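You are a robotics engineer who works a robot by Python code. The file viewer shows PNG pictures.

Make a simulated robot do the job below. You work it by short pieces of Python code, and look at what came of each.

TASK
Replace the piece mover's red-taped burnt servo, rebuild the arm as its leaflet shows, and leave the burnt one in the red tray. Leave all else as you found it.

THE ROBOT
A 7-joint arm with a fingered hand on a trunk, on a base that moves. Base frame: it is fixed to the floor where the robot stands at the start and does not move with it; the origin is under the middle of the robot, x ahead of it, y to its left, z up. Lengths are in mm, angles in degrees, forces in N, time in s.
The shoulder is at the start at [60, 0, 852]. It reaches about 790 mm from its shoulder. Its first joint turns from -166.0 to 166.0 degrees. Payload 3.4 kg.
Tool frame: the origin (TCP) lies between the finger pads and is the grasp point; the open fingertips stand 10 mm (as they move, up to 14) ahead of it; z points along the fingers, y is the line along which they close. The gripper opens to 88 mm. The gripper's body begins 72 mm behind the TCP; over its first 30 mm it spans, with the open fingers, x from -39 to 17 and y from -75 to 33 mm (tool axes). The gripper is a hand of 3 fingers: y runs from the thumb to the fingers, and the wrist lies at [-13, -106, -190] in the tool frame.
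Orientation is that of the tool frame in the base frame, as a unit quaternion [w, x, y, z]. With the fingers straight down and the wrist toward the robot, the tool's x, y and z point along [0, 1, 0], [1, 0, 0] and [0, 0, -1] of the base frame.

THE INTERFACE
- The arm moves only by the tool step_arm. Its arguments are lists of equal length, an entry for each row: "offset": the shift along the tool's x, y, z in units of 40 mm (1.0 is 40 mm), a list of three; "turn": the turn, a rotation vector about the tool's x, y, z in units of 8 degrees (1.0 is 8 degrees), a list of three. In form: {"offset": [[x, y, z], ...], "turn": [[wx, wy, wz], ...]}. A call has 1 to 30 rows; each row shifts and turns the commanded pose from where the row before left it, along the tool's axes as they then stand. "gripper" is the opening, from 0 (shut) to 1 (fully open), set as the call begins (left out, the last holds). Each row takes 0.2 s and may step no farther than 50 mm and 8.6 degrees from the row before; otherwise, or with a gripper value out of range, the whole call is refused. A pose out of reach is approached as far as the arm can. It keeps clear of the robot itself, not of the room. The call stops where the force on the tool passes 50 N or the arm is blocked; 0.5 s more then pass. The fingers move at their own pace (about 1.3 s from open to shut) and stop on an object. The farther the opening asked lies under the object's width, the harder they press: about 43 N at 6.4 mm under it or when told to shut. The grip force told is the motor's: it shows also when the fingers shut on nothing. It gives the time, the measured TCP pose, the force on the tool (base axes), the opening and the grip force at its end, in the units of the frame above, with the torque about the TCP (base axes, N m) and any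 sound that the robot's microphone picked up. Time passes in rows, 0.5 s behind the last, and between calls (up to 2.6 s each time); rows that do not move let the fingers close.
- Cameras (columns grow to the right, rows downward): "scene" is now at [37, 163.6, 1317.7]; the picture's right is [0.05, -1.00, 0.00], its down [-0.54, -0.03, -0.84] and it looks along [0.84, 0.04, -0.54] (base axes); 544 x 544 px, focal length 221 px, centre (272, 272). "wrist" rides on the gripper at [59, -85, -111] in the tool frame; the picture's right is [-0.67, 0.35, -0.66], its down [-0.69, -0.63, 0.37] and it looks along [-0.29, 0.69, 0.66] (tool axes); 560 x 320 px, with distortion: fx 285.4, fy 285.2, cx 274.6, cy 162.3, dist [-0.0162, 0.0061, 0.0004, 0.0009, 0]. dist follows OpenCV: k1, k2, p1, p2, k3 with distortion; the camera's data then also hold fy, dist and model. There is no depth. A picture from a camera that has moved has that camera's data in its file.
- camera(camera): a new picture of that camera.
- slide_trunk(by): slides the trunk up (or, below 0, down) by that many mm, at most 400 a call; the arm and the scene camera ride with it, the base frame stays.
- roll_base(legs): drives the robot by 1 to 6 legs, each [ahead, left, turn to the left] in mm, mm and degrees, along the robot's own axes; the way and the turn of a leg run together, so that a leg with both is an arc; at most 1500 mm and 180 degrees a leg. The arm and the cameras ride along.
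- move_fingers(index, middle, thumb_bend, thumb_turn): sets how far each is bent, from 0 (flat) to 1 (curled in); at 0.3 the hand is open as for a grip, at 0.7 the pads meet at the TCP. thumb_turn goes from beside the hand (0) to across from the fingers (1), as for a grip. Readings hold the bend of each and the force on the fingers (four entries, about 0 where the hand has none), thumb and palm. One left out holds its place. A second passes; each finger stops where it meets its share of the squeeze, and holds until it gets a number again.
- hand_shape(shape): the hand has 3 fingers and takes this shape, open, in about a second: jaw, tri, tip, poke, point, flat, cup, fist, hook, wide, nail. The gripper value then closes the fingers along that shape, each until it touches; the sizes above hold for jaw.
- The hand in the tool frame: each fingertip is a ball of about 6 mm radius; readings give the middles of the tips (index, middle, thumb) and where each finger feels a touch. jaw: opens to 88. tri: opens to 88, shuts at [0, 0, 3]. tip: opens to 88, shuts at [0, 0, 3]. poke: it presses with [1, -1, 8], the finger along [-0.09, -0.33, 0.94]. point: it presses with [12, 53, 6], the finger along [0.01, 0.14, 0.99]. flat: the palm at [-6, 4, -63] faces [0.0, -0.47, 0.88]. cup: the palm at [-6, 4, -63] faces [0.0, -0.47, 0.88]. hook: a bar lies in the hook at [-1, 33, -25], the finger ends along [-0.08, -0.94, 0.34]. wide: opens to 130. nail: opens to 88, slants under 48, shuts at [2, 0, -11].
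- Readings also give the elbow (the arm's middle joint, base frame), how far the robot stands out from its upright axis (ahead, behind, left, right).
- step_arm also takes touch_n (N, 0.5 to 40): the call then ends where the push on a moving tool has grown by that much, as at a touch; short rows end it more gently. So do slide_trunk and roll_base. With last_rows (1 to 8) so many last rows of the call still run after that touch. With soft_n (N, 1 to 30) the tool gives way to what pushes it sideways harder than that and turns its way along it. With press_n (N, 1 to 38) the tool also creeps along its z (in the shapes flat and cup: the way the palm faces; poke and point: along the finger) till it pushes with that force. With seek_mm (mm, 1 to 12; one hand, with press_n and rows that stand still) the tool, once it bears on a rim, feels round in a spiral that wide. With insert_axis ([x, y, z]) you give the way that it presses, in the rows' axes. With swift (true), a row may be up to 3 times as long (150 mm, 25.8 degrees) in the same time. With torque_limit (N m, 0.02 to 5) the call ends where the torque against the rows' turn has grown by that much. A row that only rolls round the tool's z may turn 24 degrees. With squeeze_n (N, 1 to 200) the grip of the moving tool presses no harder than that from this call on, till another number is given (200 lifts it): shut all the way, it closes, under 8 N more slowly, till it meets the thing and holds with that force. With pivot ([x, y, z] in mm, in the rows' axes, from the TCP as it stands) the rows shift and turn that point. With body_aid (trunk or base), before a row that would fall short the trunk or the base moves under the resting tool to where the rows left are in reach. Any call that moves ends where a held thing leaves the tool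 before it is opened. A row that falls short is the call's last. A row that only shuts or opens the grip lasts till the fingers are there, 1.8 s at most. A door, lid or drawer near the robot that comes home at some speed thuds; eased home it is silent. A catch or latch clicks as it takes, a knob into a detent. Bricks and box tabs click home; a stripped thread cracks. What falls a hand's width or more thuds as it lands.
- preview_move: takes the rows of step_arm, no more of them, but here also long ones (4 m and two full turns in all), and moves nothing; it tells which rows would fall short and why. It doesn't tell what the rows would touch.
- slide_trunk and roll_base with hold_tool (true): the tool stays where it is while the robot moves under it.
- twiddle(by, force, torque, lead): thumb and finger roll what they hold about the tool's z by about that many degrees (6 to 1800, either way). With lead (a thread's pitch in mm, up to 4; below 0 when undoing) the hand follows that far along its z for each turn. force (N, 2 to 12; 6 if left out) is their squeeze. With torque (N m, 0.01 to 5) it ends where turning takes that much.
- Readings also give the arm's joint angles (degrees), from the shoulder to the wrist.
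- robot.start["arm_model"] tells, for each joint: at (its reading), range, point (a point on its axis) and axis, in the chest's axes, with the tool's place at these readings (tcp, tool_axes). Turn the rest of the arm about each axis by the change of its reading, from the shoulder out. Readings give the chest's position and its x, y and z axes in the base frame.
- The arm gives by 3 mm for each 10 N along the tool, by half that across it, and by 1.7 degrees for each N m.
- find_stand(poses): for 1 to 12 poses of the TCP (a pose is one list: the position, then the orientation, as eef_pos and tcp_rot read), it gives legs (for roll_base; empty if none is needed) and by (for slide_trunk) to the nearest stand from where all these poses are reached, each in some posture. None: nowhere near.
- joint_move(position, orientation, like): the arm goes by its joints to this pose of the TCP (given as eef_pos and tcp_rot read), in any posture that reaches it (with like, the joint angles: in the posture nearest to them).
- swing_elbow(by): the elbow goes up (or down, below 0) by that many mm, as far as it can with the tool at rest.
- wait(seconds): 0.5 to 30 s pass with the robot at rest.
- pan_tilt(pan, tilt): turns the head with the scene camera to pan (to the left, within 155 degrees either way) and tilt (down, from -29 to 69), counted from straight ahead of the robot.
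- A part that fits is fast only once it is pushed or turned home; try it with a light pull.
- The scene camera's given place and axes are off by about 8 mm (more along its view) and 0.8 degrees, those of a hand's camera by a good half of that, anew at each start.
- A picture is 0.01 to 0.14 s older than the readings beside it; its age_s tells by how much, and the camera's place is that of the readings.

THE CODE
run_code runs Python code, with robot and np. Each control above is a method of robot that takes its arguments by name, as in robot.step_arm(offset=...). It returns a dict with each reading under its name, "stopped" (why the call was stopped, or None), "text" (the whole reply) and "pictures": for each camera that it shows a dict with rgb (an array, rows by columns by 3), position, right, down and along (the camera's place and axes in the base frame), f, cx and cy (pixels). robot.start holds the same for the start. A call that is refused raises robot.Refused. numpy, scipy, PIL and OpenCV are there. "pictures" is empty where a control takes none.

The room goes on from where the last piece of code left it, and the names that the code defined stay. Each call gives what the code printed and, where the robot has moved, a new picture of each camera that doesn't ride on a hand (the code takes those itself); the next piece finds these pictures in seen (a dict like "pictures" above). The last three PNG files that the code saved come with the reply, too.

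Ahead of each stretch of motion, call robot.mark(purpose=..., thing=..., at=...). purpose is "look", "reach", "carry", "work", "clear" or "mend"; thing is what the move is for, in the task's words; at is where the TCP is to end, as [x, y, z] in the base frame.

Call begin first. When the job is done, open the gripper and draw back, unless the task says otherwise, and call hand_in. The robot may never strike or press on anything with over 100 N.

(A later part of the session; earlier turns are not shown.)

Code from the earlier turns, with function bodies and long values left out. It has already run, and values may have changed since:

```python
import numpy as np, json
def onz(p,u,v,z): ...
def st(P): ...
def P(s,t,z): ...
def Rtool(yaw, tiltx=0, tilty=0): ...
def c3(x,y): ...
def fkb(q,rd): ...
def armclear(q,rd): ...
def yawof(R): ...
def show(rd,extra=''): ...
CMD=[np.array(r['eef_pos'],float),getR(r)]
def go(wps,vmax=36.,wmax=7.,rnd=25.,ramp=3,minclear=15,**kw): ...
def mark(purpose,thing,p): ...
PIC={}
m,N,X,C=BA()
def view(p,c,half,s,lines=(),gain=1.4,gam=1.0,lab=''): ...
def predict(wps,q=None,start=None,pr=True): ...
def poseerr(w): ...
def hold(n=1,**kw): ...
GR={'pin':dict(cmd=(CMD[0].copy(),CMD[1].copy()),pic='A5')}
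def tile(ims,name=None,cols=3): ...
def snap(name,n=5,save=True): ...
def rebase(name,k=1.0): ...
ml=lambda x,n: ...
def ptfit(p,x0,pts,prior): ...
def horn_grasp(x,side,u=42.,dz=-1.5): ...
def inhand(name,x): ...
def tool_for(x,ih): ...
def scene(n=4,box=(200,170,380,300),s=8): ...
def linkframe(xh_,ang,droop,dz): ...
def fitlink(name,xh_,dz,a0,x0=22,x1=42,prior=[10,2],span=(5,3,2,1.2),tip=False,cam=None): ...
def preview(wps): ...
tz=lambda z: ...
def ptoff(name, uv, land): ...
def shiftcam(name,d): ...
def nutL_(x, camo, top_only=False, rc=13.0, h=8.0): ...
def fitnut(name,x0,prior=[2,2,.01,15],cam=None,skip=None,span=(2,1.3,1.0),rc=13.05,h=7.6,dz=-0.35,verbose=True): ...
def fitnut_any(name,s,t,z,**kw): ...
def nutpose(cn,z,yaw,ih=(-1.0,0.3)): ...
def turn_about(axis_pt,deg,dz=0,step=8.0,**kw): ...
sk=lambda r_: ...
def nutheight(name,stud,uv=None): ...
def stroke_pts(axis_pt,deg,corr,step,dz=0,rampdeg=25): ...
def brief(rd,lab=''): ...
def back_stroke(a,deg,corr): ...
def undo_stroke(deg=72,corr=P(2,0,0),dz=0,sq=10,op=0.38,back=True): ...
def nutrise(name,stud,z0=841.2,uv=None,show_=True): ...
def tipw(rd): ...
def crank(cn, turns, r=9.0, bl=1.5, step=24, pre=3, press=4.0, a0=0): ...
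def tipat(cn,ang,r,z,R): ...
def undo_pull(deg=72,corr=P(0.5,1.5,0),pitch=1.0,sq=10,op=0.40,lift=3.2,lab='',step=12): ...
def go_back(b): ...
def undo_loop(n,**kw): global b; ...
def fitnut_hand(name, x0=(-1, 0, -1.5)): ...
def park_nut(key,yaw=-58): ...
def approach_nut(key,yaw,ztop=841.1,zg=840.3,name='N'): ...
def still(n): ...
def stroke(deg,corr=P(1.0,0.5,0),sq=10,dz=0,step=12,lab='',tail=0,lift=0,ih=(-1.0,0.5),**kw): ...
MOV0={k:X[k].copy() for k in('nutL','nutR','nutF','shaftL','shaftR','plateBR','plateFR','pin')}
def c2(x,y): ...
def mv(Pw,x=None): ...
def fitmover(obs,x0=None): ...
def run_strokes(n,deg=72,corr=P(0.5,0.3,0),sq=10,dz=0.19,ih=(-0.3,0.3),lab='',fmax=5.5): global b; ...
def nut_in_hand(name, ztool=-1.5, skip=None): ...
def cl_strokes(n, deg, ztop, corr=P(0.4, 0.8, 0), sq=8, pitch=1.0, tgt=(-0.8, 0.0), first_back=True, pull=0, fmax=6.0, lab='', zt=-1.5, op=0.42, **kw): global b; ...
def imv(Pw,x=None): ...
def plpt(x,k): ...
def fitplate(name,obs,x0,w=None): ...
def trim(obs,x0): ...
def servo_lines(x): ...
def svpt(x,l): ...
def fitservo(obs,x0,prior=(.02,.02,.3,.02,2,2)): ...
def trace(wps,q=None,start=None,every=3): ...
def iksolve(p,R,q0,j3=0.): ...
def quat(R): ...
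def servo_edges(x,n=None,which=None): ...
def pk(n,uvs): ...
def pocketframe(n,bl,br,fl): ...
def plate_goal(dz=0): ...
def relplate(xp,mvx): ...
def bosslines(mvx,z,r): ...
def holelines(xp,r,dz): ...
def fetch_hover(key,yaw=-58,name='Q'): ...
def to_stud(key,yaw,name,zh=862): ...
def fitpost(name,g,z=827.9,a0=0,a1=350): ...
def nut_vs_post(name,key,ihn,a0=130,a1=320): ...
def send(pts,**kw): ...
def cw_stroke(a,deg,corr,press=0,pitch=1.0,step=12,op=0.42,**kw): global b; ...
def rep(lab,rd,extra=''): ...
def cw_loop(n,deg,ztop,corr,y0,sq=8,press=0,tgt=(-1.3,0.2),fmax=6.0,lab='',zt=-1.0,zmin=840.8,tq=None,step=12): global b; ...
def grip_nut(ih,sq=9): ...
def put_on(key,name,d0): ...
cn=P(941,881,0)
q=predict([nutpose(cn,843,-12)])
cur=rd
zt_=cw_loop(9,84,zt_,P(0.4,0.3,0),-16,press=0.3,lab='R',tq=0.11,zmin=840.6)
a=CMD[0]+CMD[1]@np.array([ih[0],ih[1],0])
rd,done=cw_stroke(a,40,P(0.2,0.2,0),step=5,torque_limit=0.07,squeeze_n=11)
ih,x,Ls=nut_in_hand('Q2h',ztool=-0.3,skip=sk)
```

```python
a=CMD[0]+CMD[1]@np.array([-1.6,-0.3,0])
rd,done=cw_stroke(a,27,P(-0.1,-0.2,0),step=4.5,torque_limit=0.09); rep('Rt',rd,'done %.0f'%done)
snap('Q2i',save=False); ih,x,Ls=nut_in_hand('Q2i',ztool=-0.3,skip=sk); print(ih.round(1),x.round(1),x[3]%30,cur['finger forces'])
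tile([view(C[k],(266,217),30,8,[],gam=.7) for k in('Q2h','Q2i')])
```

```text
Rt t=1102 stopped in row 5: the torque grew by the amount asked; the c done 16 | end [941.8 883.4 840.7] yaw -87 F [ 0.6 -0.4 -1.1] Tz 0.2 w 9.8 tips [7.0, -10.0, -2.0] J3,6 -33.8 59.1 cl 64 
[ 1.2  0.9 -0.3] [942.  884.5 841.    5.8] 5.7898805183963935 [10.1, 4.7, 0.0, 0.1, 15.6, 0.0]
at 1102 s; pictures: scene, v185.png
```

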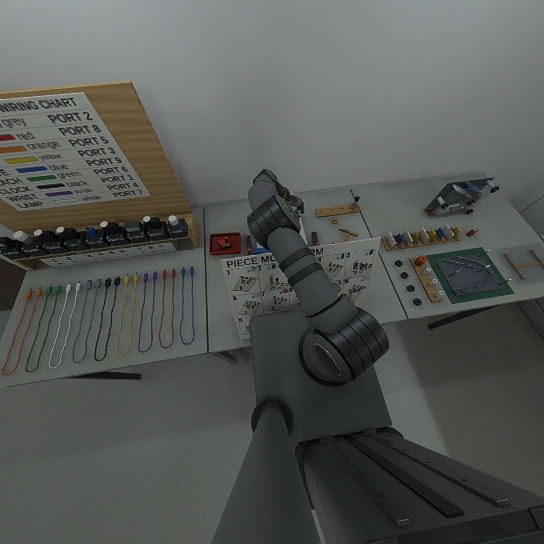

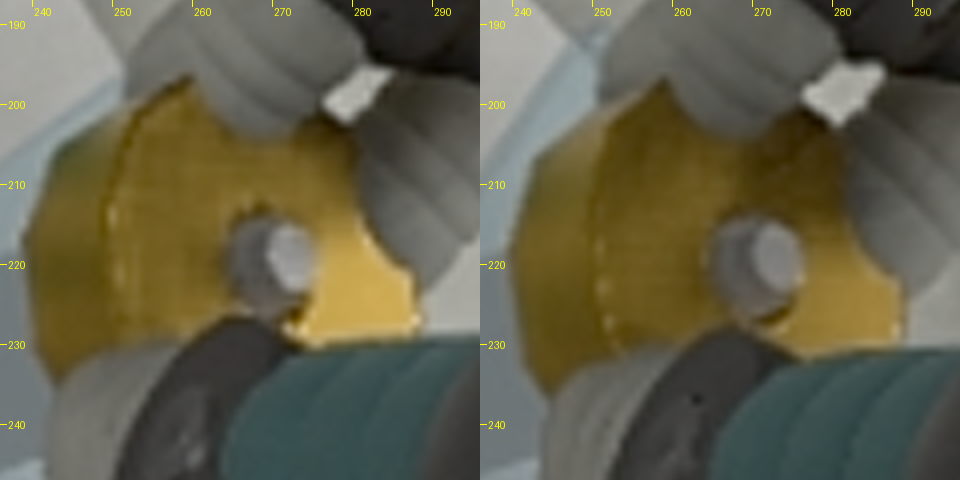

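```python
print([st(onz(C[n],*uv,790.5)) for n,uv in(('Q2d',c3(1085,863)),('Lc',c3(372,331)),('La',c3(383,325)),('Vj',c3(846,268)))])
GR['nutL'][:2]=st(np.mean([onz(C[n],*uv,790.5) for n,uv in(('Lc',c3(372,331)),('La',c3(383,325)))],0))[:2]
mark('clear','the right brass nut',CMD[0]+[0,0,35])
rd=hold(3,gripper=0.44); brief(rd); snap('Q2j',n=3,save=False); rebase('Q2j',0.8); CMD[1]=Rtool(yawof(CMD[1]))
ih=fetch_hover('nutL',yaw=-62,name='Q3')
cn=mv(MOV0['nutF'])*[1,1,0]
for y in(-10,-20,-30): 
    q=predict([(CMD[0]+[0,0,86],CMD[1]),nutpose(cn,880,y),nutpose(cn,843,y)]); predict([nutpose(cn,843,-120)],q=q,start=nutpose(cn,843,y))
```

```text
[array([1125. ,  870.2,  790.5]), array([1123.9,  870.5,  790.5]), array([1123.9,  870.3,  790.5]), array([1125.8,  869.5,  790.5])]
 t=1103.7 None [941.1 883.5 841.2] yaw -88 F [ 0.4 -0.1  0.2] Tz 0.01 w 39.0 tips [[6.0, 26.0, 3.0], [-10.0, 25.0, 3.0], [0.0, -26.0, 2.0]] q [-28.0, 70.0, -34.0, 61.0, -6.0, 60.0, 103.0]
pred q [ -7.  68. -30.  77. -13.  19.  72.] elbow [ 909.2  604.8 1178.5] end {'up': 101, 'el': 73, 'fore': 82, 'hand': 167} worst {'up': 101, 'el': 67, 'fore': 82, 'hand': 158} err 0.0
 t=1106.7 stop= None tcp [1123.5  870.5  807.8] yaw -62.3 zax [ 0.002 -0.   ] F [ 1.6  0.4 -0.3] Tq [ 0.01 -0.01 -0.01] w 39.0 grip 0.1 ff [0.0, 0.1, 0.0, 0.0, 0.0, 0.0]
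   q [-7.6, 65.2, -30.7, 79.1, -12.4, 19.4, 71.4] elbow [ 907.9  600.8 1192. ] clear {'up': 111, 'el': 85, 'fore': 89, 'hand': 162} trunk 7.0 {}
Q3a nut [1124.77  871.2   790.5    22.95] ang 23.0 med 0.2
(array([ 1. , -0.1,  2.1]), array([ 0.04, -0.14, -0.28]))
 t=1108.8 stopped in row 7: the force on the tool changed by as much as was asked; the commanded pose now lies on the row's line, as far along as the tool got [1124.2  869.9  791.4] yaw -62 F [-0.1 -0.8  2.3] Tz 0.02 w 39.0 tips [[6.0, 26.0, 3.0], [-10.0, 25.0, 3.0], [-1.0, -26.0, 3.0]] q [-7.0, 68.0, -31.0, 77.0, -12.0, 18.0, 72.0]
in hand [-0.4 -0.1 -0.3] [1124.8  870.1  791.2   -7.4] (array([ 0.5, -1.4, -0.6]), array([ 0.07, -0.02, -0.27]))
pred q [-37.  42. -32. 117. -26. -10.  55.] elbow [ 817.8  519.9 1282.3] end {'up': 184, 'el': 188, 'fore': 40, 'hand': 47} worst {'up': 104, 'el': 76, 'fore': 40, 'hand': 46} err 0.0
pred q [-42.  74. -49.  65.  20.  80. 123.] elbow [ 770.9  561.8 1157.6] end {'up': 104, 'el': 56, 'fore': 63, 'hand': 191} worst {'up': 104, 'el': 56, 'fore': 40, 'hand': 47} err 0.0
pred q [-45.  45. -38. 116. -23.  -4.  66.] elbow [ 792.9  512.3 1272.8] end {'up': 185, 'el': 181, 'fore': 39, 'hand': 49} worst {'up': 104, 'el': 76, 'fore': 39, 'hand': 49} err 0.0
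pred q [-40.  73. -45.  65.  16.  79. 125.] elbow [ 776.7  564.3 1163.7] end {'up': 107, 'el': 61, 'fore': 69, 'hand': 191} worst {'up': 107, 'el': 61, 'fore': 39, 'hand': 50} err 0.0
pred q [-49.  48. -40. 114. -21.   3.  75.] elbow [ 777.7  507.5 1264.7] end {'up': 184, 'el': 175, 'fore': 41, 'hand': 55} worst {'up': 104, 'el': 76, 'fore': 41, 'hand': 55} err 0.0
pred q [-39.  71. -42.  65.  13.  79. 126.] elbow [ 781.   566.1 1167.8] end {'up': 109, 'el': 65, 'fore': 73, 'hand': 191} worst {'up': 109, 'el': 65, 'fore': 41, 'hand': 56} err 0.0
at 1109 s; pictures: scene, v186.png
```

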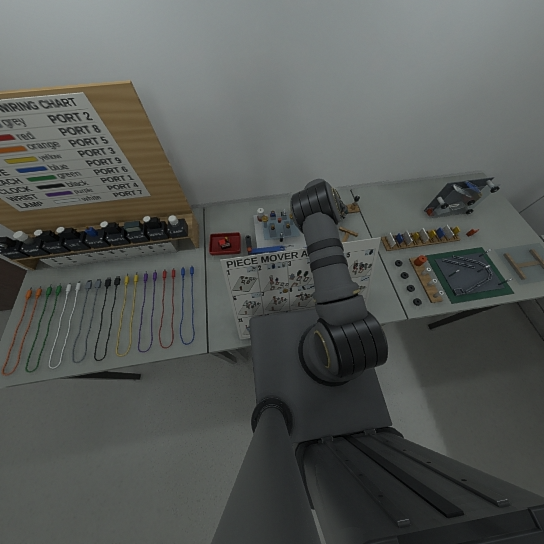

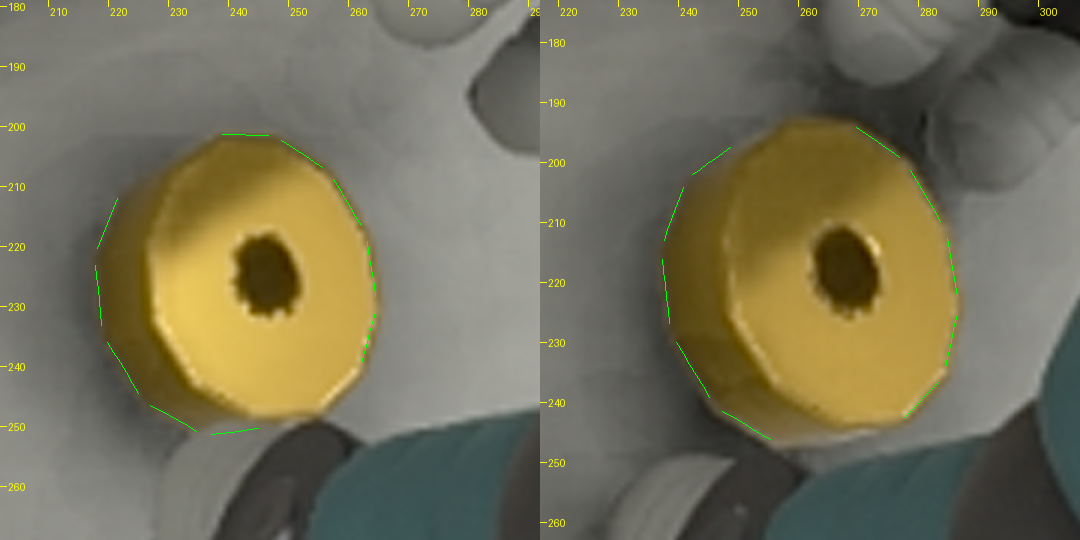

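```python
rd=grip_nut(ih); snap('Q3c',save=False); print(st(C['Q3c']['tp']),rd.get('touch'))
def jcheck(qA,qB,n=9):
    for u in np.linspace(0,1,n):
        q=np.array(qA)+(np.array(qB)-qA)*u; p,R,pts=fkb(q,cur); print(st(p),'yaw %.0f'%yawof(R),'tilt',st(R[:,2]*100)[:2],armclear(q,cur))
def jmove(pose,qB):
    global cur
    rd=robot.joint_move(position=[float(v) for v in pose[0]],orientation=quat(pose[1]),like=[float(v) for v in qB]); cur=rd; CMD[:]=[pose[0].copy(),pose[1].copy()]; show(rd); return rd
pA=(CMD[0]+[0,0,85],CMD[1]); qA=predict([pA]); yF0=-26
pB=nutpose(cn,880,yF0); qB=iksolve(*pB,[-15,35,-2,116,-95,24,135],j3=-2); print(qB.round(0)); jcheck(qA,qB)
```

```text
t=1109.8 None [1122.2  870.7  790.3] yaw -62 F [ 0.5  0.5 -0.2] Tz 0.0 w 15.9 tips [[6.0, 15.0, 4.0], [-10.0, 16.0, 4.0], [-0.0, -18.0, 3.0]] q [-8.0, 68.0, -31.0, 77.0, -12.0, 19.0, 72.0]
[0.8, 1.3, 0.0, 0.0, 1.9, 0.0]
[5.1, 3.3, 0.0, 0.0, 7.9, 0.1] 18.6
[1122.6  870.5  790.9] [[4.0, 11.6, 2.9], [-6.5, 12.1, 2.8], [-0.5, -11.6, 2.9]]
pred q [ -7.  54. -30.  82. -13.  25.  66.] elbow [ 910.3  581.  1236.7] end {'up': 145, 'el': 131, 'fore': 121, 'hand': 160} worst {'up': 104, 'el': 77, 'fore': 85, 'hand': 159} err 0.0
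[-14.  31.  -2. 116. -85.  21. 117.]
[1123.3  872.4  877.2] yaw -62 tilt [0. 0.] {'up': 145, 'el': 131, 'fore': 121, 'hand': 160}
[1100.2  864.4  873.7] yaw -60 tilt [ 0.4 -1.8] {'up': 152, 'el': 142, 'fore': 118, 'hand': 152}
[1074.7  857.3  871.3] yaw -57 tilt [ 0.9 -3.1] {'up': 160, 'el': 153, 'fore': 115, 'hand': 143}
[1047.2  850.7  870.1] yaw -53 tilt [ 1.4 -3.8] {'up': 167, 'el': 164, 'fore': 110, 'hand': 132}
[1017.6  844.   870.1] yaw -49 tilt [ 1.8 -3.8] {'up': 173, 'el': 175, 'fore': 104, 'hand': 120}
[986.2 836.8 871.1] yaw -44 tilt [ 1.9 -3.3] {'up': 178, 'el': 187, 'fore': 96, 'hand': 107}
[953.1 828.3 873.2] yaw -38 tilt [ 1.7 -2.4] {'up': 183, 'el': 198, 'fore': 87, 'hand': 91}
[918.9 817.9 876.3] yaw -32 tilt [ 1.1 -1.2] {'up': 188, 'el': 209, 'fore': 76, 'hand': 74}
[883.9 805.  880. ] yaw -26 tilt [ 0. -0.] {'up': 191, 'el': 220, 'fore': 63, 'hand': 55}
at 1111 s; pictures: scene
```

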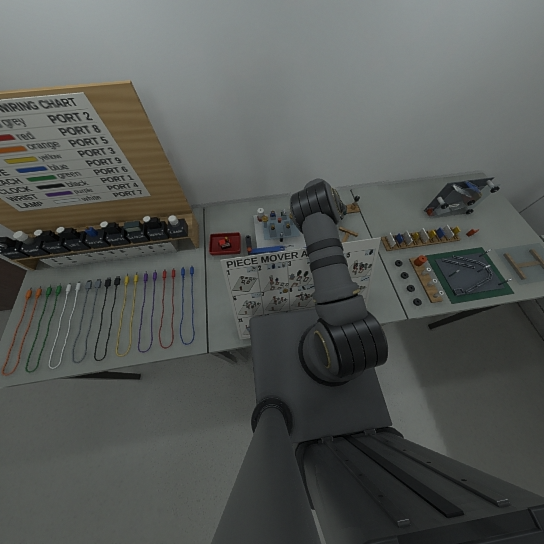

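```python
mark('carry','the last brass nut, onto the front stud',nutpose(cn,845,yF0)[0])
rd=go([pA],vmax=25,ramp=2)
try:
    rd=jmove(pB,qB)
    rd=go([nutpose(cn,862,yF0)],vmax=8,ramp=2); brief(rd)
    snap('Q3d'); print(poseerr(PIC['Q3d']))
    IHN,im=fitnut_hand('Q3d',x0=(-1.0,0.5,0.0)); print(IHN)
    d,im2=nut_vs_post('Q3d','nutF',IHN); tile([im,im2])
except robot.Refused as e: print('refused',e)
```

```text
t=1114.3 stop= None tcp [882.8 804.7 880.3] yaw -26.1 zax [ 0.001 -0.004] F [-0.3 -0.4  0. ] Tq [-0.01 -0.01 -0.02] w 18.6 grip 8.9 ff [5.9, 2.5, 0.0, 0.0, 8.1, 0.0]
   q [-16.1, 31.3, -4.3, 116.2, -83.4, 20.0, 115.9] elbow [ 880.9  511.  1317.8] clear {'up': 191, 'el': 220, 'fore': 64, 'hand': 56} trunk 7.0 {'touch': [[3.7, 10.6, 2.5], [-7.7, 12.4, 3.0], [-0.1, -12.1, 2.7]]}
 t=1115.7 None [884.3 804.9 861.7] yaw -26 F [ 0.7  0.3 -0.3] Tz 0.0 w 18.6 tips [[5.0, 15.0, 3.0], [-9.0, 15.0, 3.0], [1.0, -16.0, 3.0]] q [-16.0, 35.0, -4.0, 116.0, -91.0, 20.0, 124.0]
(array([1.8, 0.2, 0.3]), array([-0.23,  0.06, -0.05]))
Q3d nut [888.   804.98 862.3   -0.11] ang 29.9 med 0.1
hole [888.  805.1]
[-2.01962598  0.86569093  0.01291389]
fit [886.08 805.38] n 26 med 0.1
post [886.1 805.4] nut [888.  805.  862.3] d [-1.9  0.3  0. ]
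at 1116 s; pictures: scene, v187.png, v188.png
```

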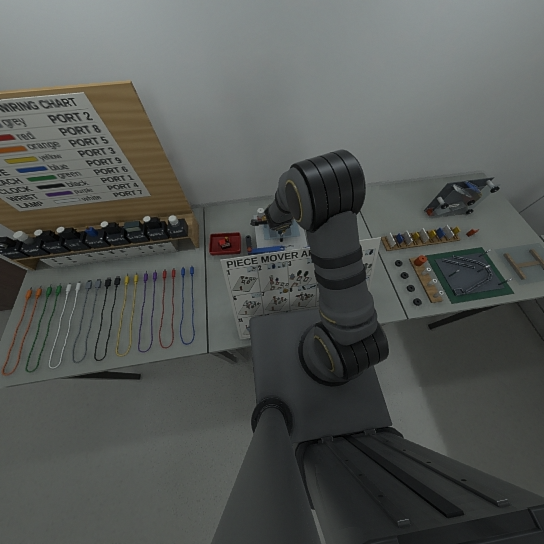

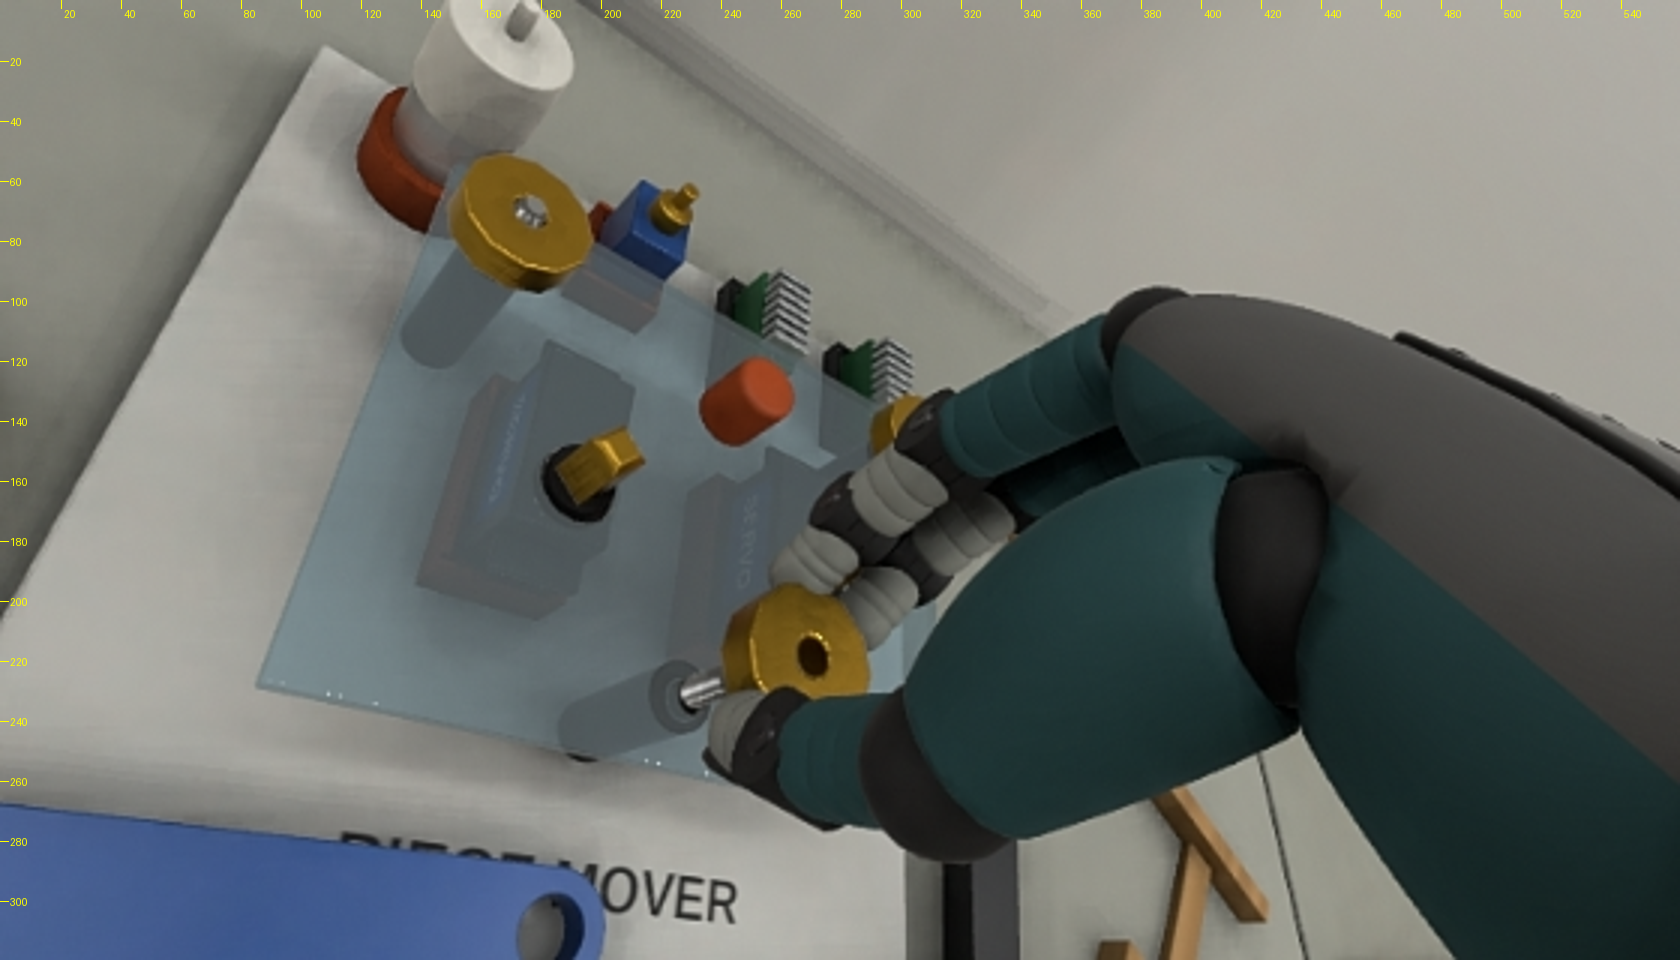

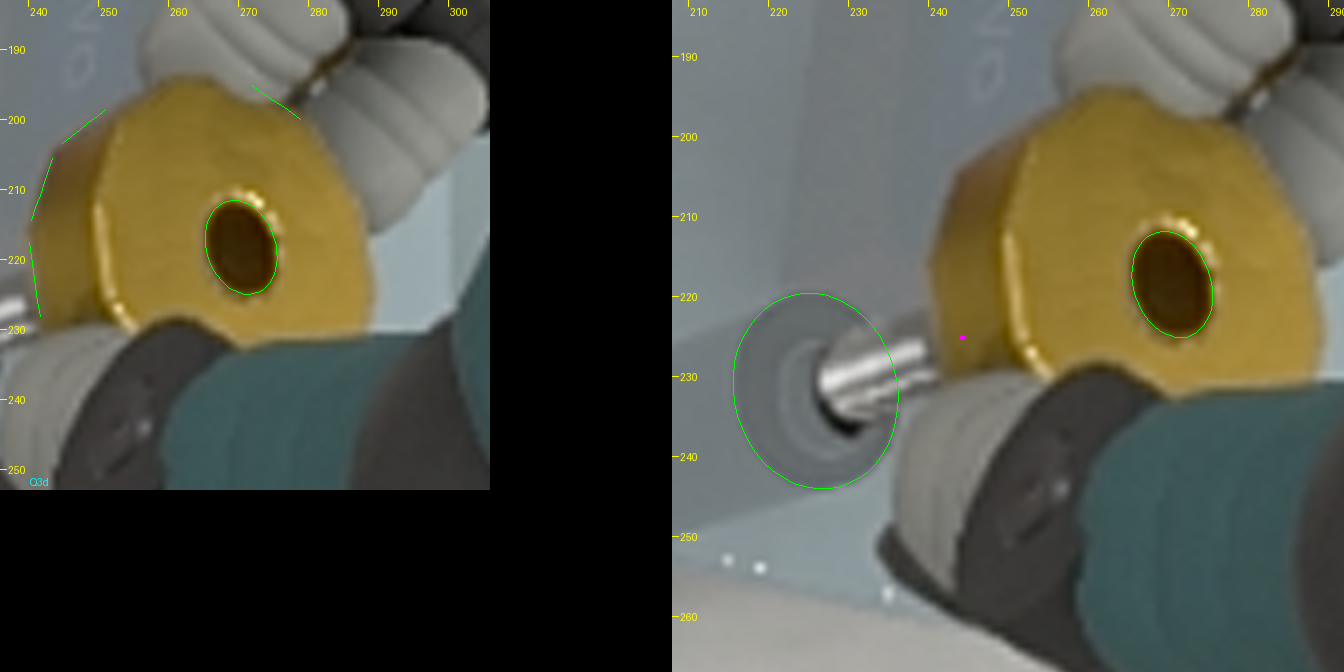

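```python
put_on('nutF','Q3',d)
```

```text
t=1117.0 None [883.6 805.3 854.3] yaw -26 F [-0.6 -0.6 -0.8] Tz 0.02 w 17.9 tips [[6.0, 15.0, 3.0], [-9.0, 15.0, 3.0], [0.0, -16.0, 2.0]] q [-16.0, 36.0, -4.0, 115.0, -93.0, 20.0, 127.0]
fit [884.91 805.42] n 25 med 0.14
post [884.9 805.4] nut [885.5 805.6 853.9] d [-0.6 -0.2  0. ]
 t=1119.8 stopped in row 10: the force on the tool changed by as much as was asked; the commanded pose now lies on the row's line, as far along as the tool got [882.2 804.3 843.9] yaw -26 F [1.3 0.6 0.8] Tz 0.01 w 17.9 tips [[6.0, 15.0, 3.0], [-9.0, 15.0, 3.0], [0.0, -16.0, 2.0]] q [-17.0, 38.0, -5.0, 115.0, -96.0, 20.0, 130.0]
None
[882.9 804.9 844. ]
at 1120 s; pictures: scene, v189.png
```

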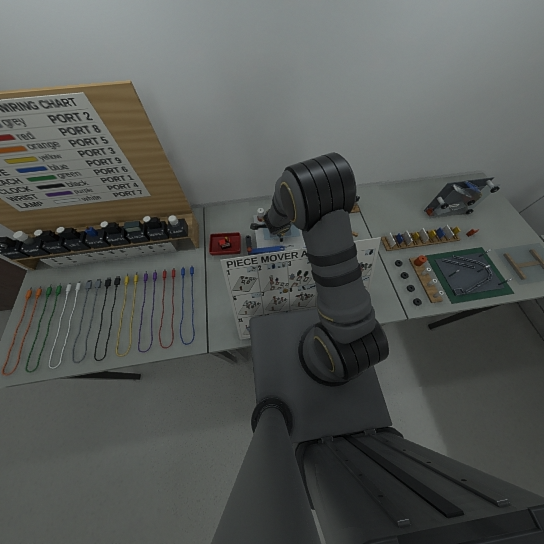

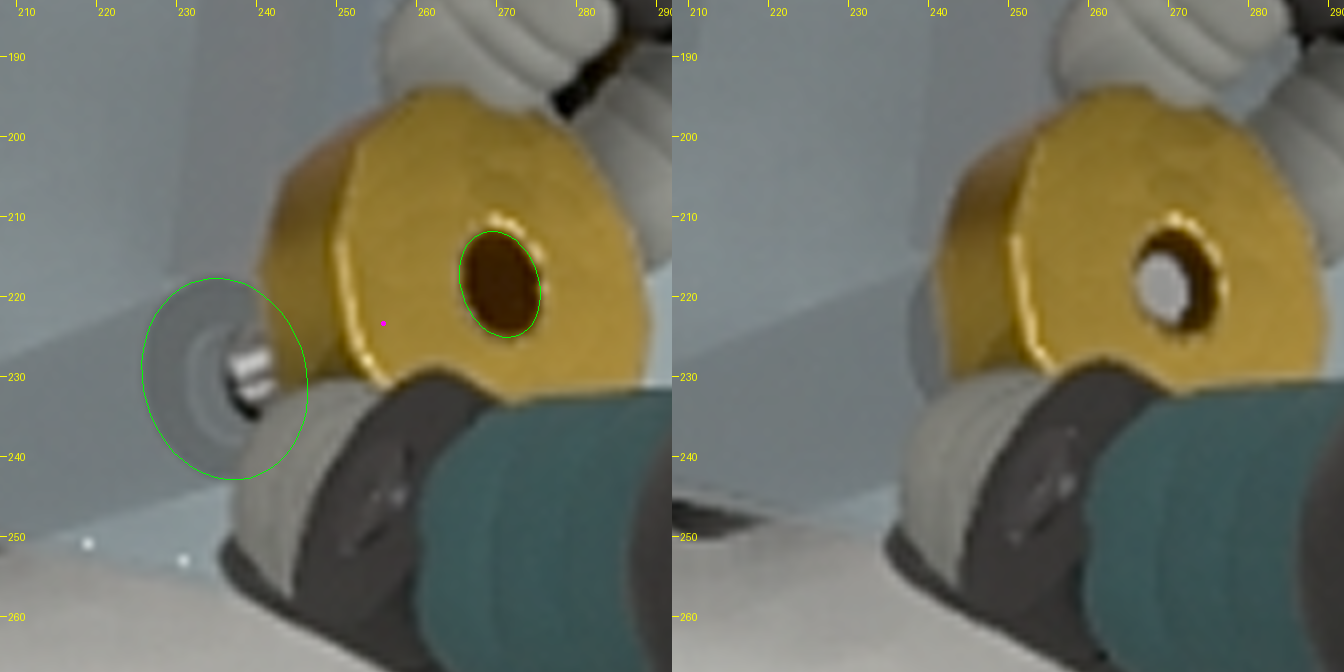

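```python
print(st(CMD[0]), cur['joint angles'])
a=CMD[0]+CMD[1]@np.array([IHN[0],IHN[1],0])
pts=stroke_pts(a,-90,np.zeros(3),9,-0.25,rampdeg=40)
try:
    r=predict(pts)
except Exception as e: print(e)
```

```text
[881.5 805.1 843.9] [-16.6, 37.9, -4.6, 114.6, -96.3, 19.8, 130.5]
pred q [-14.  62.   4.  67. -31.  80. 145.] elbow [ 861.4  590.4 1200.9] end {'up': 123, 'el': 95, 'fore': 107, 'hand': 189} worst {'up': 123, 'el': 95, 'fore': 49, 'hand': 53} err 0.0
at 1120 s; pictures: none, as the robot has not moved
```

```python
mark('work','third brass nut',CMD[0])
rd,done=cw_stroke(a,90,np.zeros(3),press=1.0,step=9); rep('F0',rd)
snap('H0',n=2,save=False); tile([view(C['H0'],(266,217),30,6.5,[],gam=.7)]); print(st(CMD[0]),rd['joint angles'])
```

```text
F0 t=1122   | end [884.1 805.8 843.9] yaw -116 F [ 1.3 -0.1  1.2] Tz 0.01 w 16.9 tips [6.0, -10.0, 1.0] J3,6 3.7 79.9 cl 96 
[883.8 807.2 842.6] [-14.0, 62.0, 3.7, 67.0, -30.4, 79.9, 145.4]
at 1122 s; pictures: scene, v190.png
```

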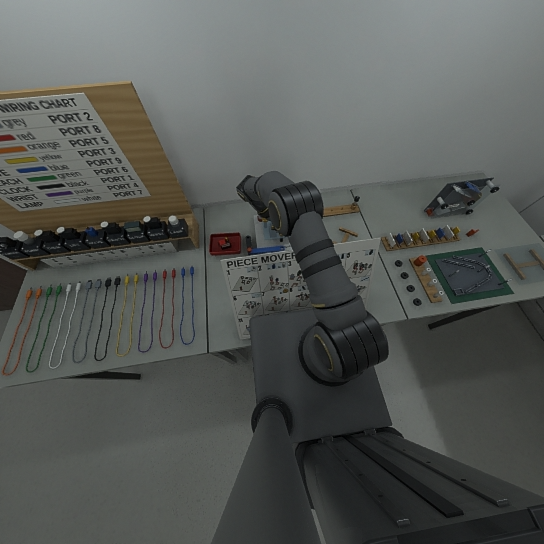

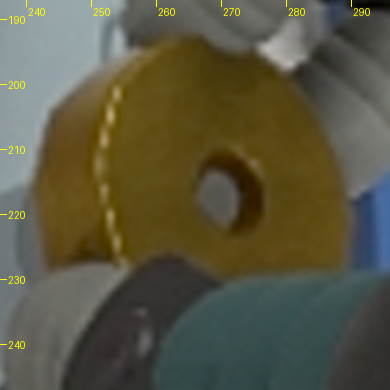

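```python
ZH=[0.]
zt_=cw_loop(4,92,844.6,np.array([0.,0,0]),-26,press=0.8,tq=0.10,zmin=840.6,lab='F',step=12)
```

```text
F0 t=1129  nut [885.3 804.4] ang 5 ih [-3.2  2.  -1.4] ztop 844.4 | end [885.2 808.2 843.5] yaw -118 F [-1.4 -1.   1.2] Tz 0.01 w 17.5 tips [6.0, -9.0, -1.0] J3,6 0.7 80.3 cl 92 
F1 t=1136  nut [884.2 804.8] ang 14 ih [-2.1  0.  -1. ] ztop 844.1 | end [884.6 805.7 843.3] yaw -118 F [ 0.2 -1.8  1.3] Tz 0.01 w 17.0 tips [5.0, -9.0, -1.0] J3,6 0.1 80.3 cl 92 
F2 t=1143  nut [884.8 805.3] ang 18 ih [-0.6  0.4 -0.7] ztop 843.9 | end [883.8 805.4 843.7] yaw -118 F [ 0.3 -0.9  0.3] Tz 0.04 w 17.8 tips [5.0, -9.0, -0.0] J3,6 -2.4 79.3 cl 94 
F3 t=1150  nut [884.6 804.5] ang 20 ih [-0.8  0.5 -0.2] ztop 843.6 | end [884.9 805.7 841.8] yaw -118 F [2.2 0.6 0.9] Tz 0.05 w 19.0 tips [5.0, -10.0, -0.0] J3,6 -3.9 79.3 cl 91
at 1150 s; pictures: scene, v191.png
```

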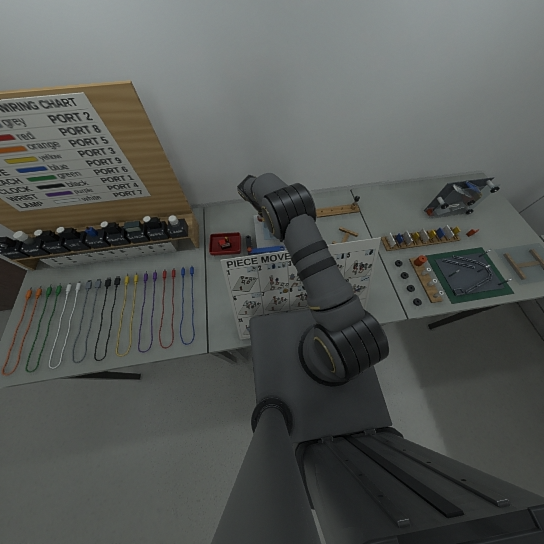

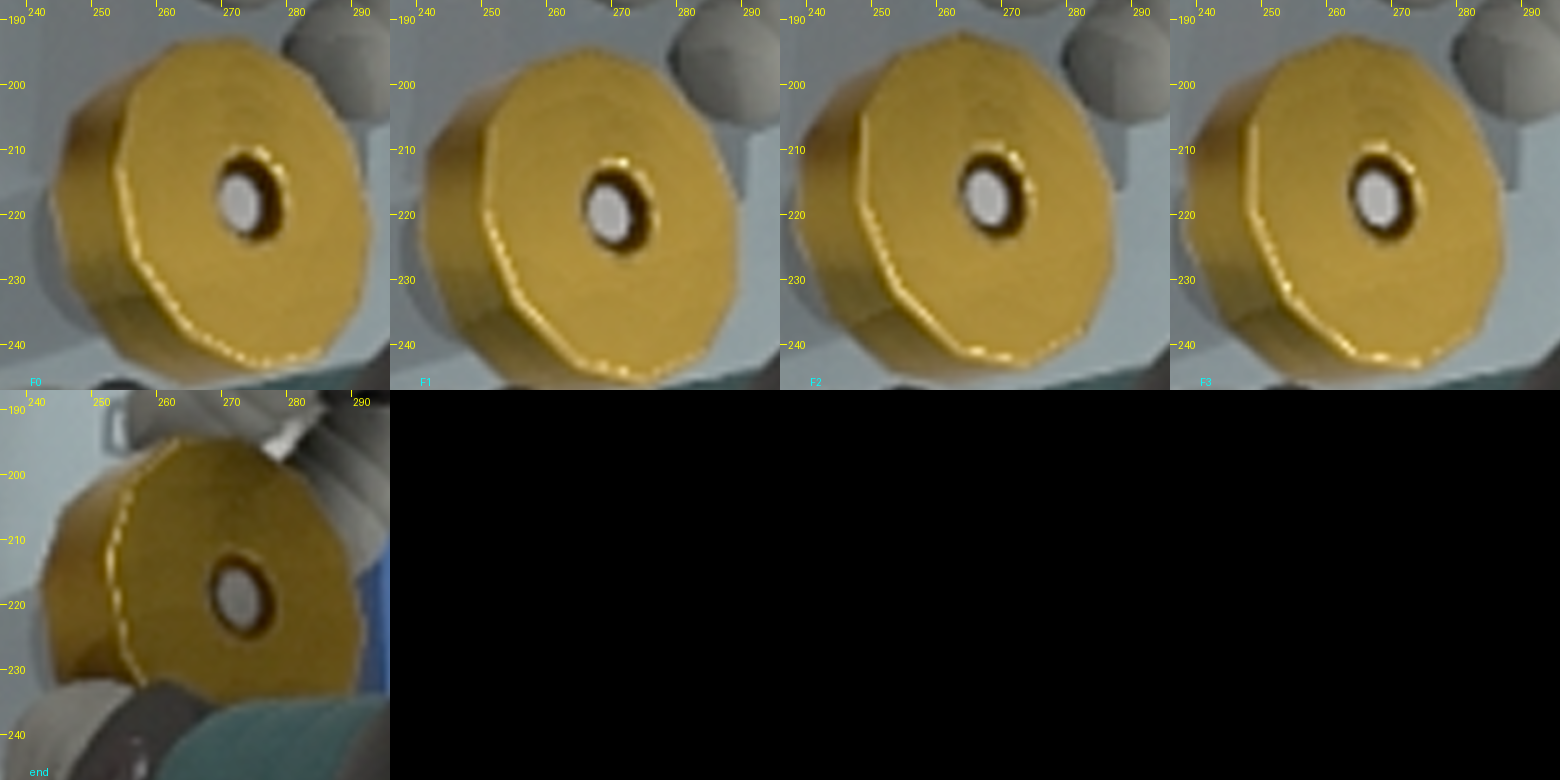

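```python
r=PIC['S']['rd']; print(r['joint angles'],armclear(r['joint angles'],r))
zt_=cw_loop(4,92,zt_,np.array([0.,0,0]),-26,press=0,tq=0.10,zmin=840.6,lab='G',step=12)
r=PIC['S']['rd']; print(r['joint angles'],armclear(r['joint angles'],r))
```

```text
[-25.6, 38.9, -14.9, 115.1, -97.6, 14.2, 135.9] {'up': 184, 'el': 194, 'fore': 46, 'hand': 52}
G0 t=1157  nut [886.3 805.4] ang 0 ih [-1.6  1.  -0.6] ztop 843.4 | end [886.4 806.5 842.7] yaw -118 F [ 0.6 -0.7 -0.1] Tz 0.04 w 16.1 tips [6.0, -11.0, -0.0] J3,6 -5.8 79.1 cl 91 
G1 t=1164  nut [884.6 805.1] ang 27 ih [-0.8 -1.  -0.5] ztop 843.1 | end [886.5 806.4 841.3] yaw -118 F [ 2.1 -0.1  0.2] Tz 0.02 w 18.5 tips [5.0, -9.0, 0.0] J3,6 -7.7 78.6 cl 90 
G2 t=1171  nut [884.8 805.3] ang 1 ih [-2.5 -0.1 -0.8] ztop 842.9 | end [885.6 806.6 841.7] yaw -118 F [-0.1 -1.8  0.9] Tz 0.04 w 18.5 tips [6.0, -10.0, -1.0] J3,6 -8.9 78.5 cl 91 
G3 t=1179  nut [885.8 804.9] ang 0 ih [-0.6  0.5 -0.4] ztop 842.7 | end [884.6 804.  841.1] yaw -119 F [ 3.2 -0.9 -0.1] Tz 0.01 w 15.9 tips [7.0, -9.0, 0.0] J3,6 -10.3 78.5 cl 91 
[-39.0, 43.0, -29.6, 114.7, -93.1, 6.4, 138.2] {'up': 184, 'el': 186, 'fore': 44, 'hand': 54}
at 1179 s; pictures: scene, v192.png
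```

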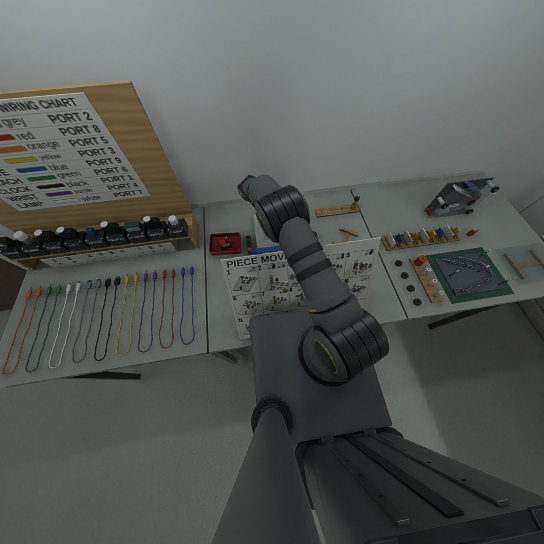

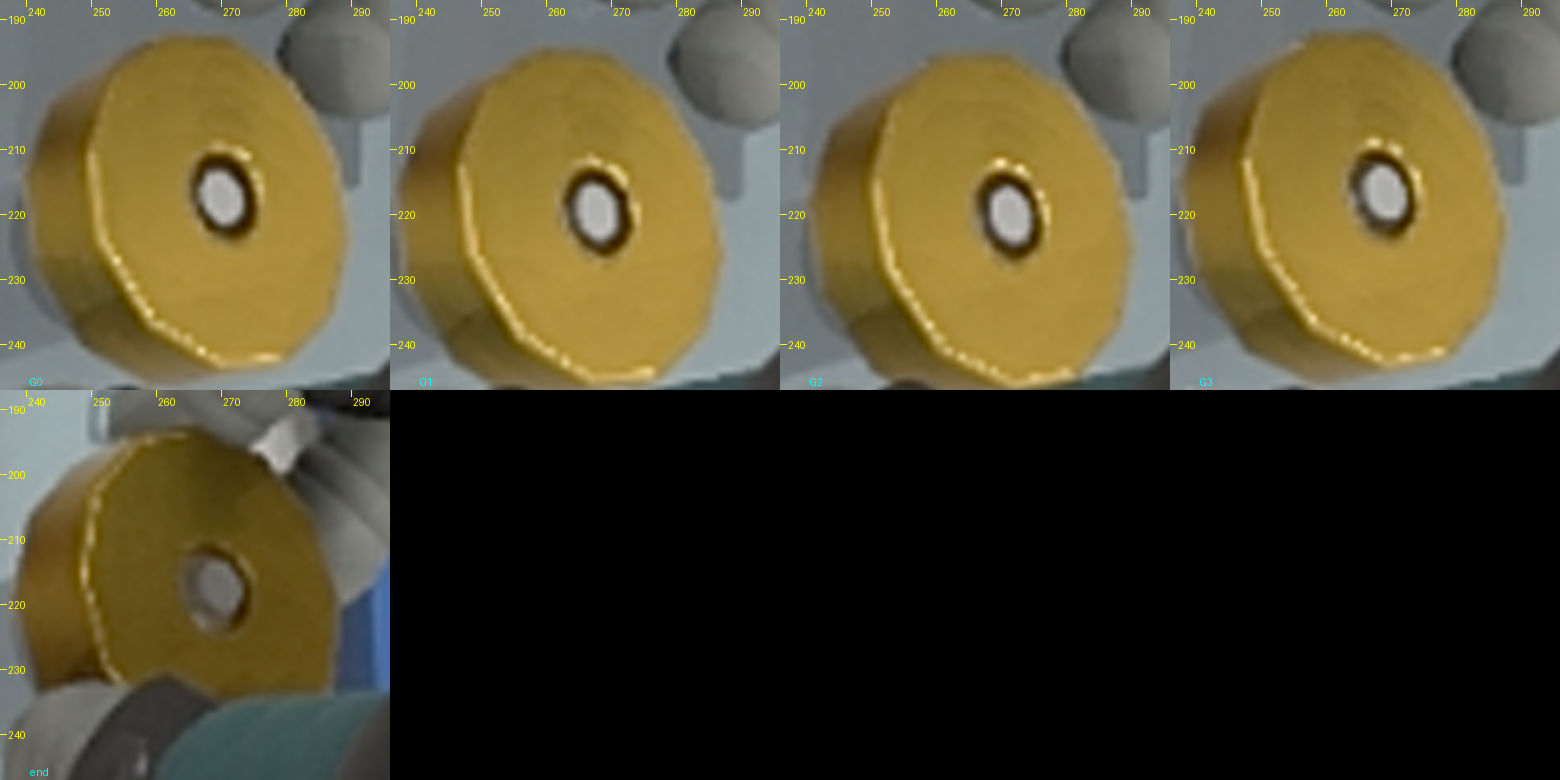

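```python
a=P(885,805,842)
def pose_at(y): return nutpose(a*[1,1,0],842,y,(-1.3,0.2))
for y0,y1 in[(-26,-118),(-40,-132),(-46,-138)]:
    q=np.array(cur['joint angles']); s=(CMD[0].copy(),CMD[1].copy())
    for i in range(9):
        qa=predict([pose_at(y0)],q,s,pr=False); q=predict([pose_at(y1)],qa,pose_at(y0),pr=False); s=pose_at(y1)
        if i in(0,4,8): print(y0,i,qa.round(0),armclear(qa,cur),q.round(0),armclear(q,cur))
```

```text
-26 0 [-50.  49. -42. 115. -82.  -2. 135.] {'up': 183, 'el': 173, 'fore': 39, 'hand': 53} [-22.  63.  -9.  66. -18.  78. 141.] {'up': 124, 'el': 93, 'fore': 103, 'hand': 191}
-26 4 [-48.  47. -40. 115. -88.  -0. 139.] {'up': 184, 'el': 176, 'fore': 40, 'hand': 54} [-22.  63. -10.  66. -18.  78. 141.] {'up': 124, 'el': 93, 'fore': 103, 'hand': 191}
-26 8 [-48.  47. -40. 115. -88.  -0. 139.] {'up': 184, 'el': 176, 'fore': 40, 'hand': 54} [-22.  63. -10.  66. -18.  78. 141.] {'up': 124, 'el': 93, 'fore': 103, 'hand': 191}
-40 0 [-34.  42. -21. 111. -64.  20. 119.] {'up': 182, 'el': 184, 'fore': 53, 'hand': 65} [-19.  68. -11.  57. -11.  86. 148.] {'up': 106, 'el': 71, 'fore': 99, 'hand': 196}
-40 4 [-35.  43. -22. 111. -62.  19. 118.] {'up': 182, 'el': 183, 'fore': 52, 'hand': 65} [-20.  68. -12.  57. -10.  86. 147.] {'up': 106, 'el': 71, 'fore': 98, 'hand': 196}
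-40 8 [-36.  43. -24. 111. -60.  18. 117.] {'up': 182, 'el': 182, 'fore': 52, 'hand': 65} [-21.  68. -13.  57.  -8.  86. 147.] {'up': 106, 'el': 70, 'fore': 97, 'hand': 196}
-46 0 [-32.  43. -18. 108. -59.  25. 119.] {'up': 180, 'el': 180, 'fore': 58, 'hand': 71} [-18.  70. -11.  53.  -8.  90. 151.] {'up': 99, 'el': 62, 'fore': 96, 'hand': 198}
-46 4 [-34.  44. -20. 108. -56.  24. 117.] {'up': 180, 'el': 179, 'fore': 57, 'hand': 71} [-19.  70. -12.  53.  -7.  90. 151.] {'up': 99, 'el': 62, 'fore': 95, 'hand': 198}
-46 8 [-36.  44. -22. 108. -54.  23. 116.] {'up': 180, 'el': 179, 'fore': 57, 'hand': 71} [-20.  70. -14.  53.  -5.  90. 150.] {'up': 98, 'el': 61, 'fore': 94, 'hand': 198}
at 1179 s; pictures: none, as the robot has not moved
```

```python
zt_=cw_loop(5,92,zt_,np.array([0.,0,0]),-44,press=0,tq=0.10,zmin=840.6,lab='H',step=12)
r=PIC['S']['rd']; print(r['joint angles'],armclear(r['joint angles'],r))
```

```text
H0 t=1186  nut [885.3 804.5] ang 5 ih [-0.   0.9 -0.8] ztop 842.4 | end [885.4 804.7 841.9] yaw -136 F [ 1.3 -0.9  0.7] Tz 0.08 w 18.5 tips [6.0, -10.0, 1.0] J3,6 -10.4 88.9 cl 64 
H1 t=1193  nut [885.5 804.7] ang 9 ih [-1.   0.8 -0.4] ztop 842.2 | end [886.9 805.5 840.7] yaw -136 F [ 4.2 -0.4  0. ] Tz 0.04 w 17.6 tips [5.0, -10.0, 2.0] J3,6 -10.8 89.6 cl 61 
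H2 t=1200  nut [885.3 804.5] ang 16 ih [-0.3  0.7 -0.6] ztop 841.9 | end [884.3 805.7 841.2] yaw -136 F [ 0.6 -0.8  0.6] Tz 0.03 w 20.5 tips [4.0, -9.0, 1.0] J3,6 -13.0 89.4 cl 61 
H3 t=1207  nut [884.2 804.5] ang 16 ih [-2.1 -0.1 -0.6] ztop 841.7 | end [885.4 806.2 841.9] yaw -136 F [1.8 0.2 0.5] Tz 0.04 w 19.6 tips [4.0, -10.0, 0.0] J3,6 -13.3 88.4 cl 65 
H4 t=1215  nut [885.3 804.9] ang 17 ih [-0.6 -0.7 -0.9] ztop 841.4 | end [885.1 804.6 841. ] yaw -137 F [2.6 2.2 1.4] Tz 0.01 w 18.7 tips [5.0, -9.0, 1.0] J3,6 -13.6 89.3 cl 62 
[-34.6, 43.6, -21.4, 108.6, -56.3, 22.2, 115.8] {'up': 179, 'el': 178, 'fore': 55, 'hand': 71}
at 1215 s; pictures: scene, v193.png
```

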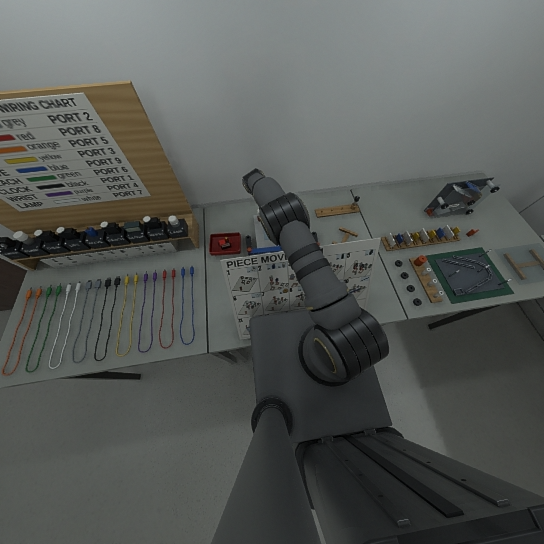

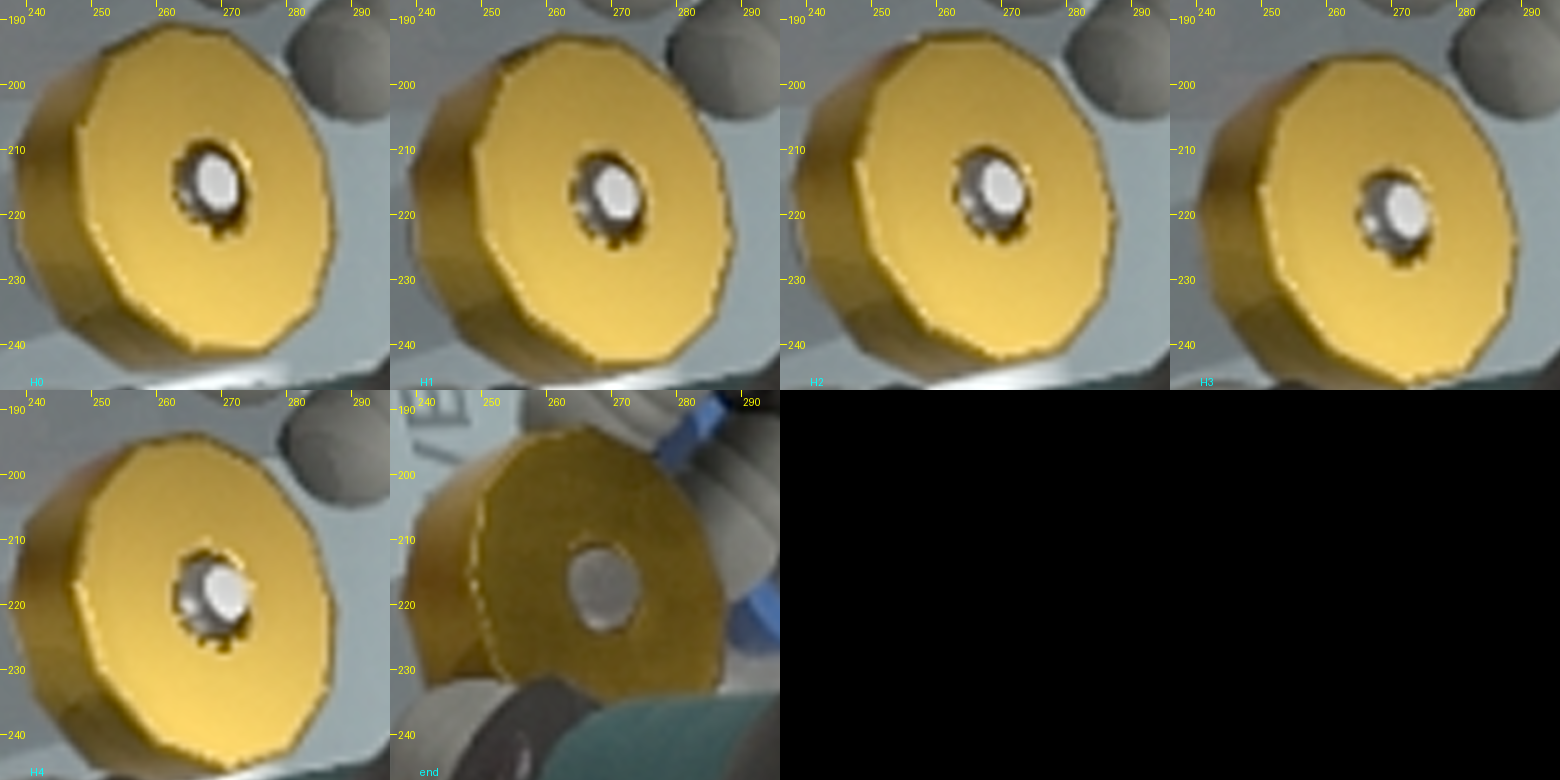

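```python
zt_=cw_loop(5,92,zt_,np.array([-0.6,0,0])[0]*(P(1,0,0)-P(0,0,0))*1.0,-44,press=0,tq=0.10,zmin=840.6,lab='I',step=9)
r=PIC['S']['rd']; print(r['joint angles'],armclear(r['joint angles'],r))
```

```text
I0 t=1222  nut [884.7 805.1] ang 17 ih [-1.4  0.6 -0.7] ztop 841.2 | end [884.4 805.7 841.3] yaw -136 F [3.7 0.3 1.6] Tz 0.03 w 16.5 tips [6.0, -10.0, 1.0] J3,6 -13.9 89.2 cl 62 
I1 t=1230  nut [885.  804.7] ang 17 ih [-1.7  0.8 -0.6] ztop 841.0 | end [886.9 806.5 839.9] yaw -136 F [6.1 0.3 1.2] Tz 0.09 w 20.1 tips [5.0, -10.0, 1.0] J3,6 -13.5 89.2 cl 60 
halt
[-35.5, 44.1, -22.1, 108.6, -56.1, 21.5, 116.4] {'up': 181, 'el': 179, 'fore': 54, 'hand': 69}
at 1230 s; pictures: scene, v194.png
```

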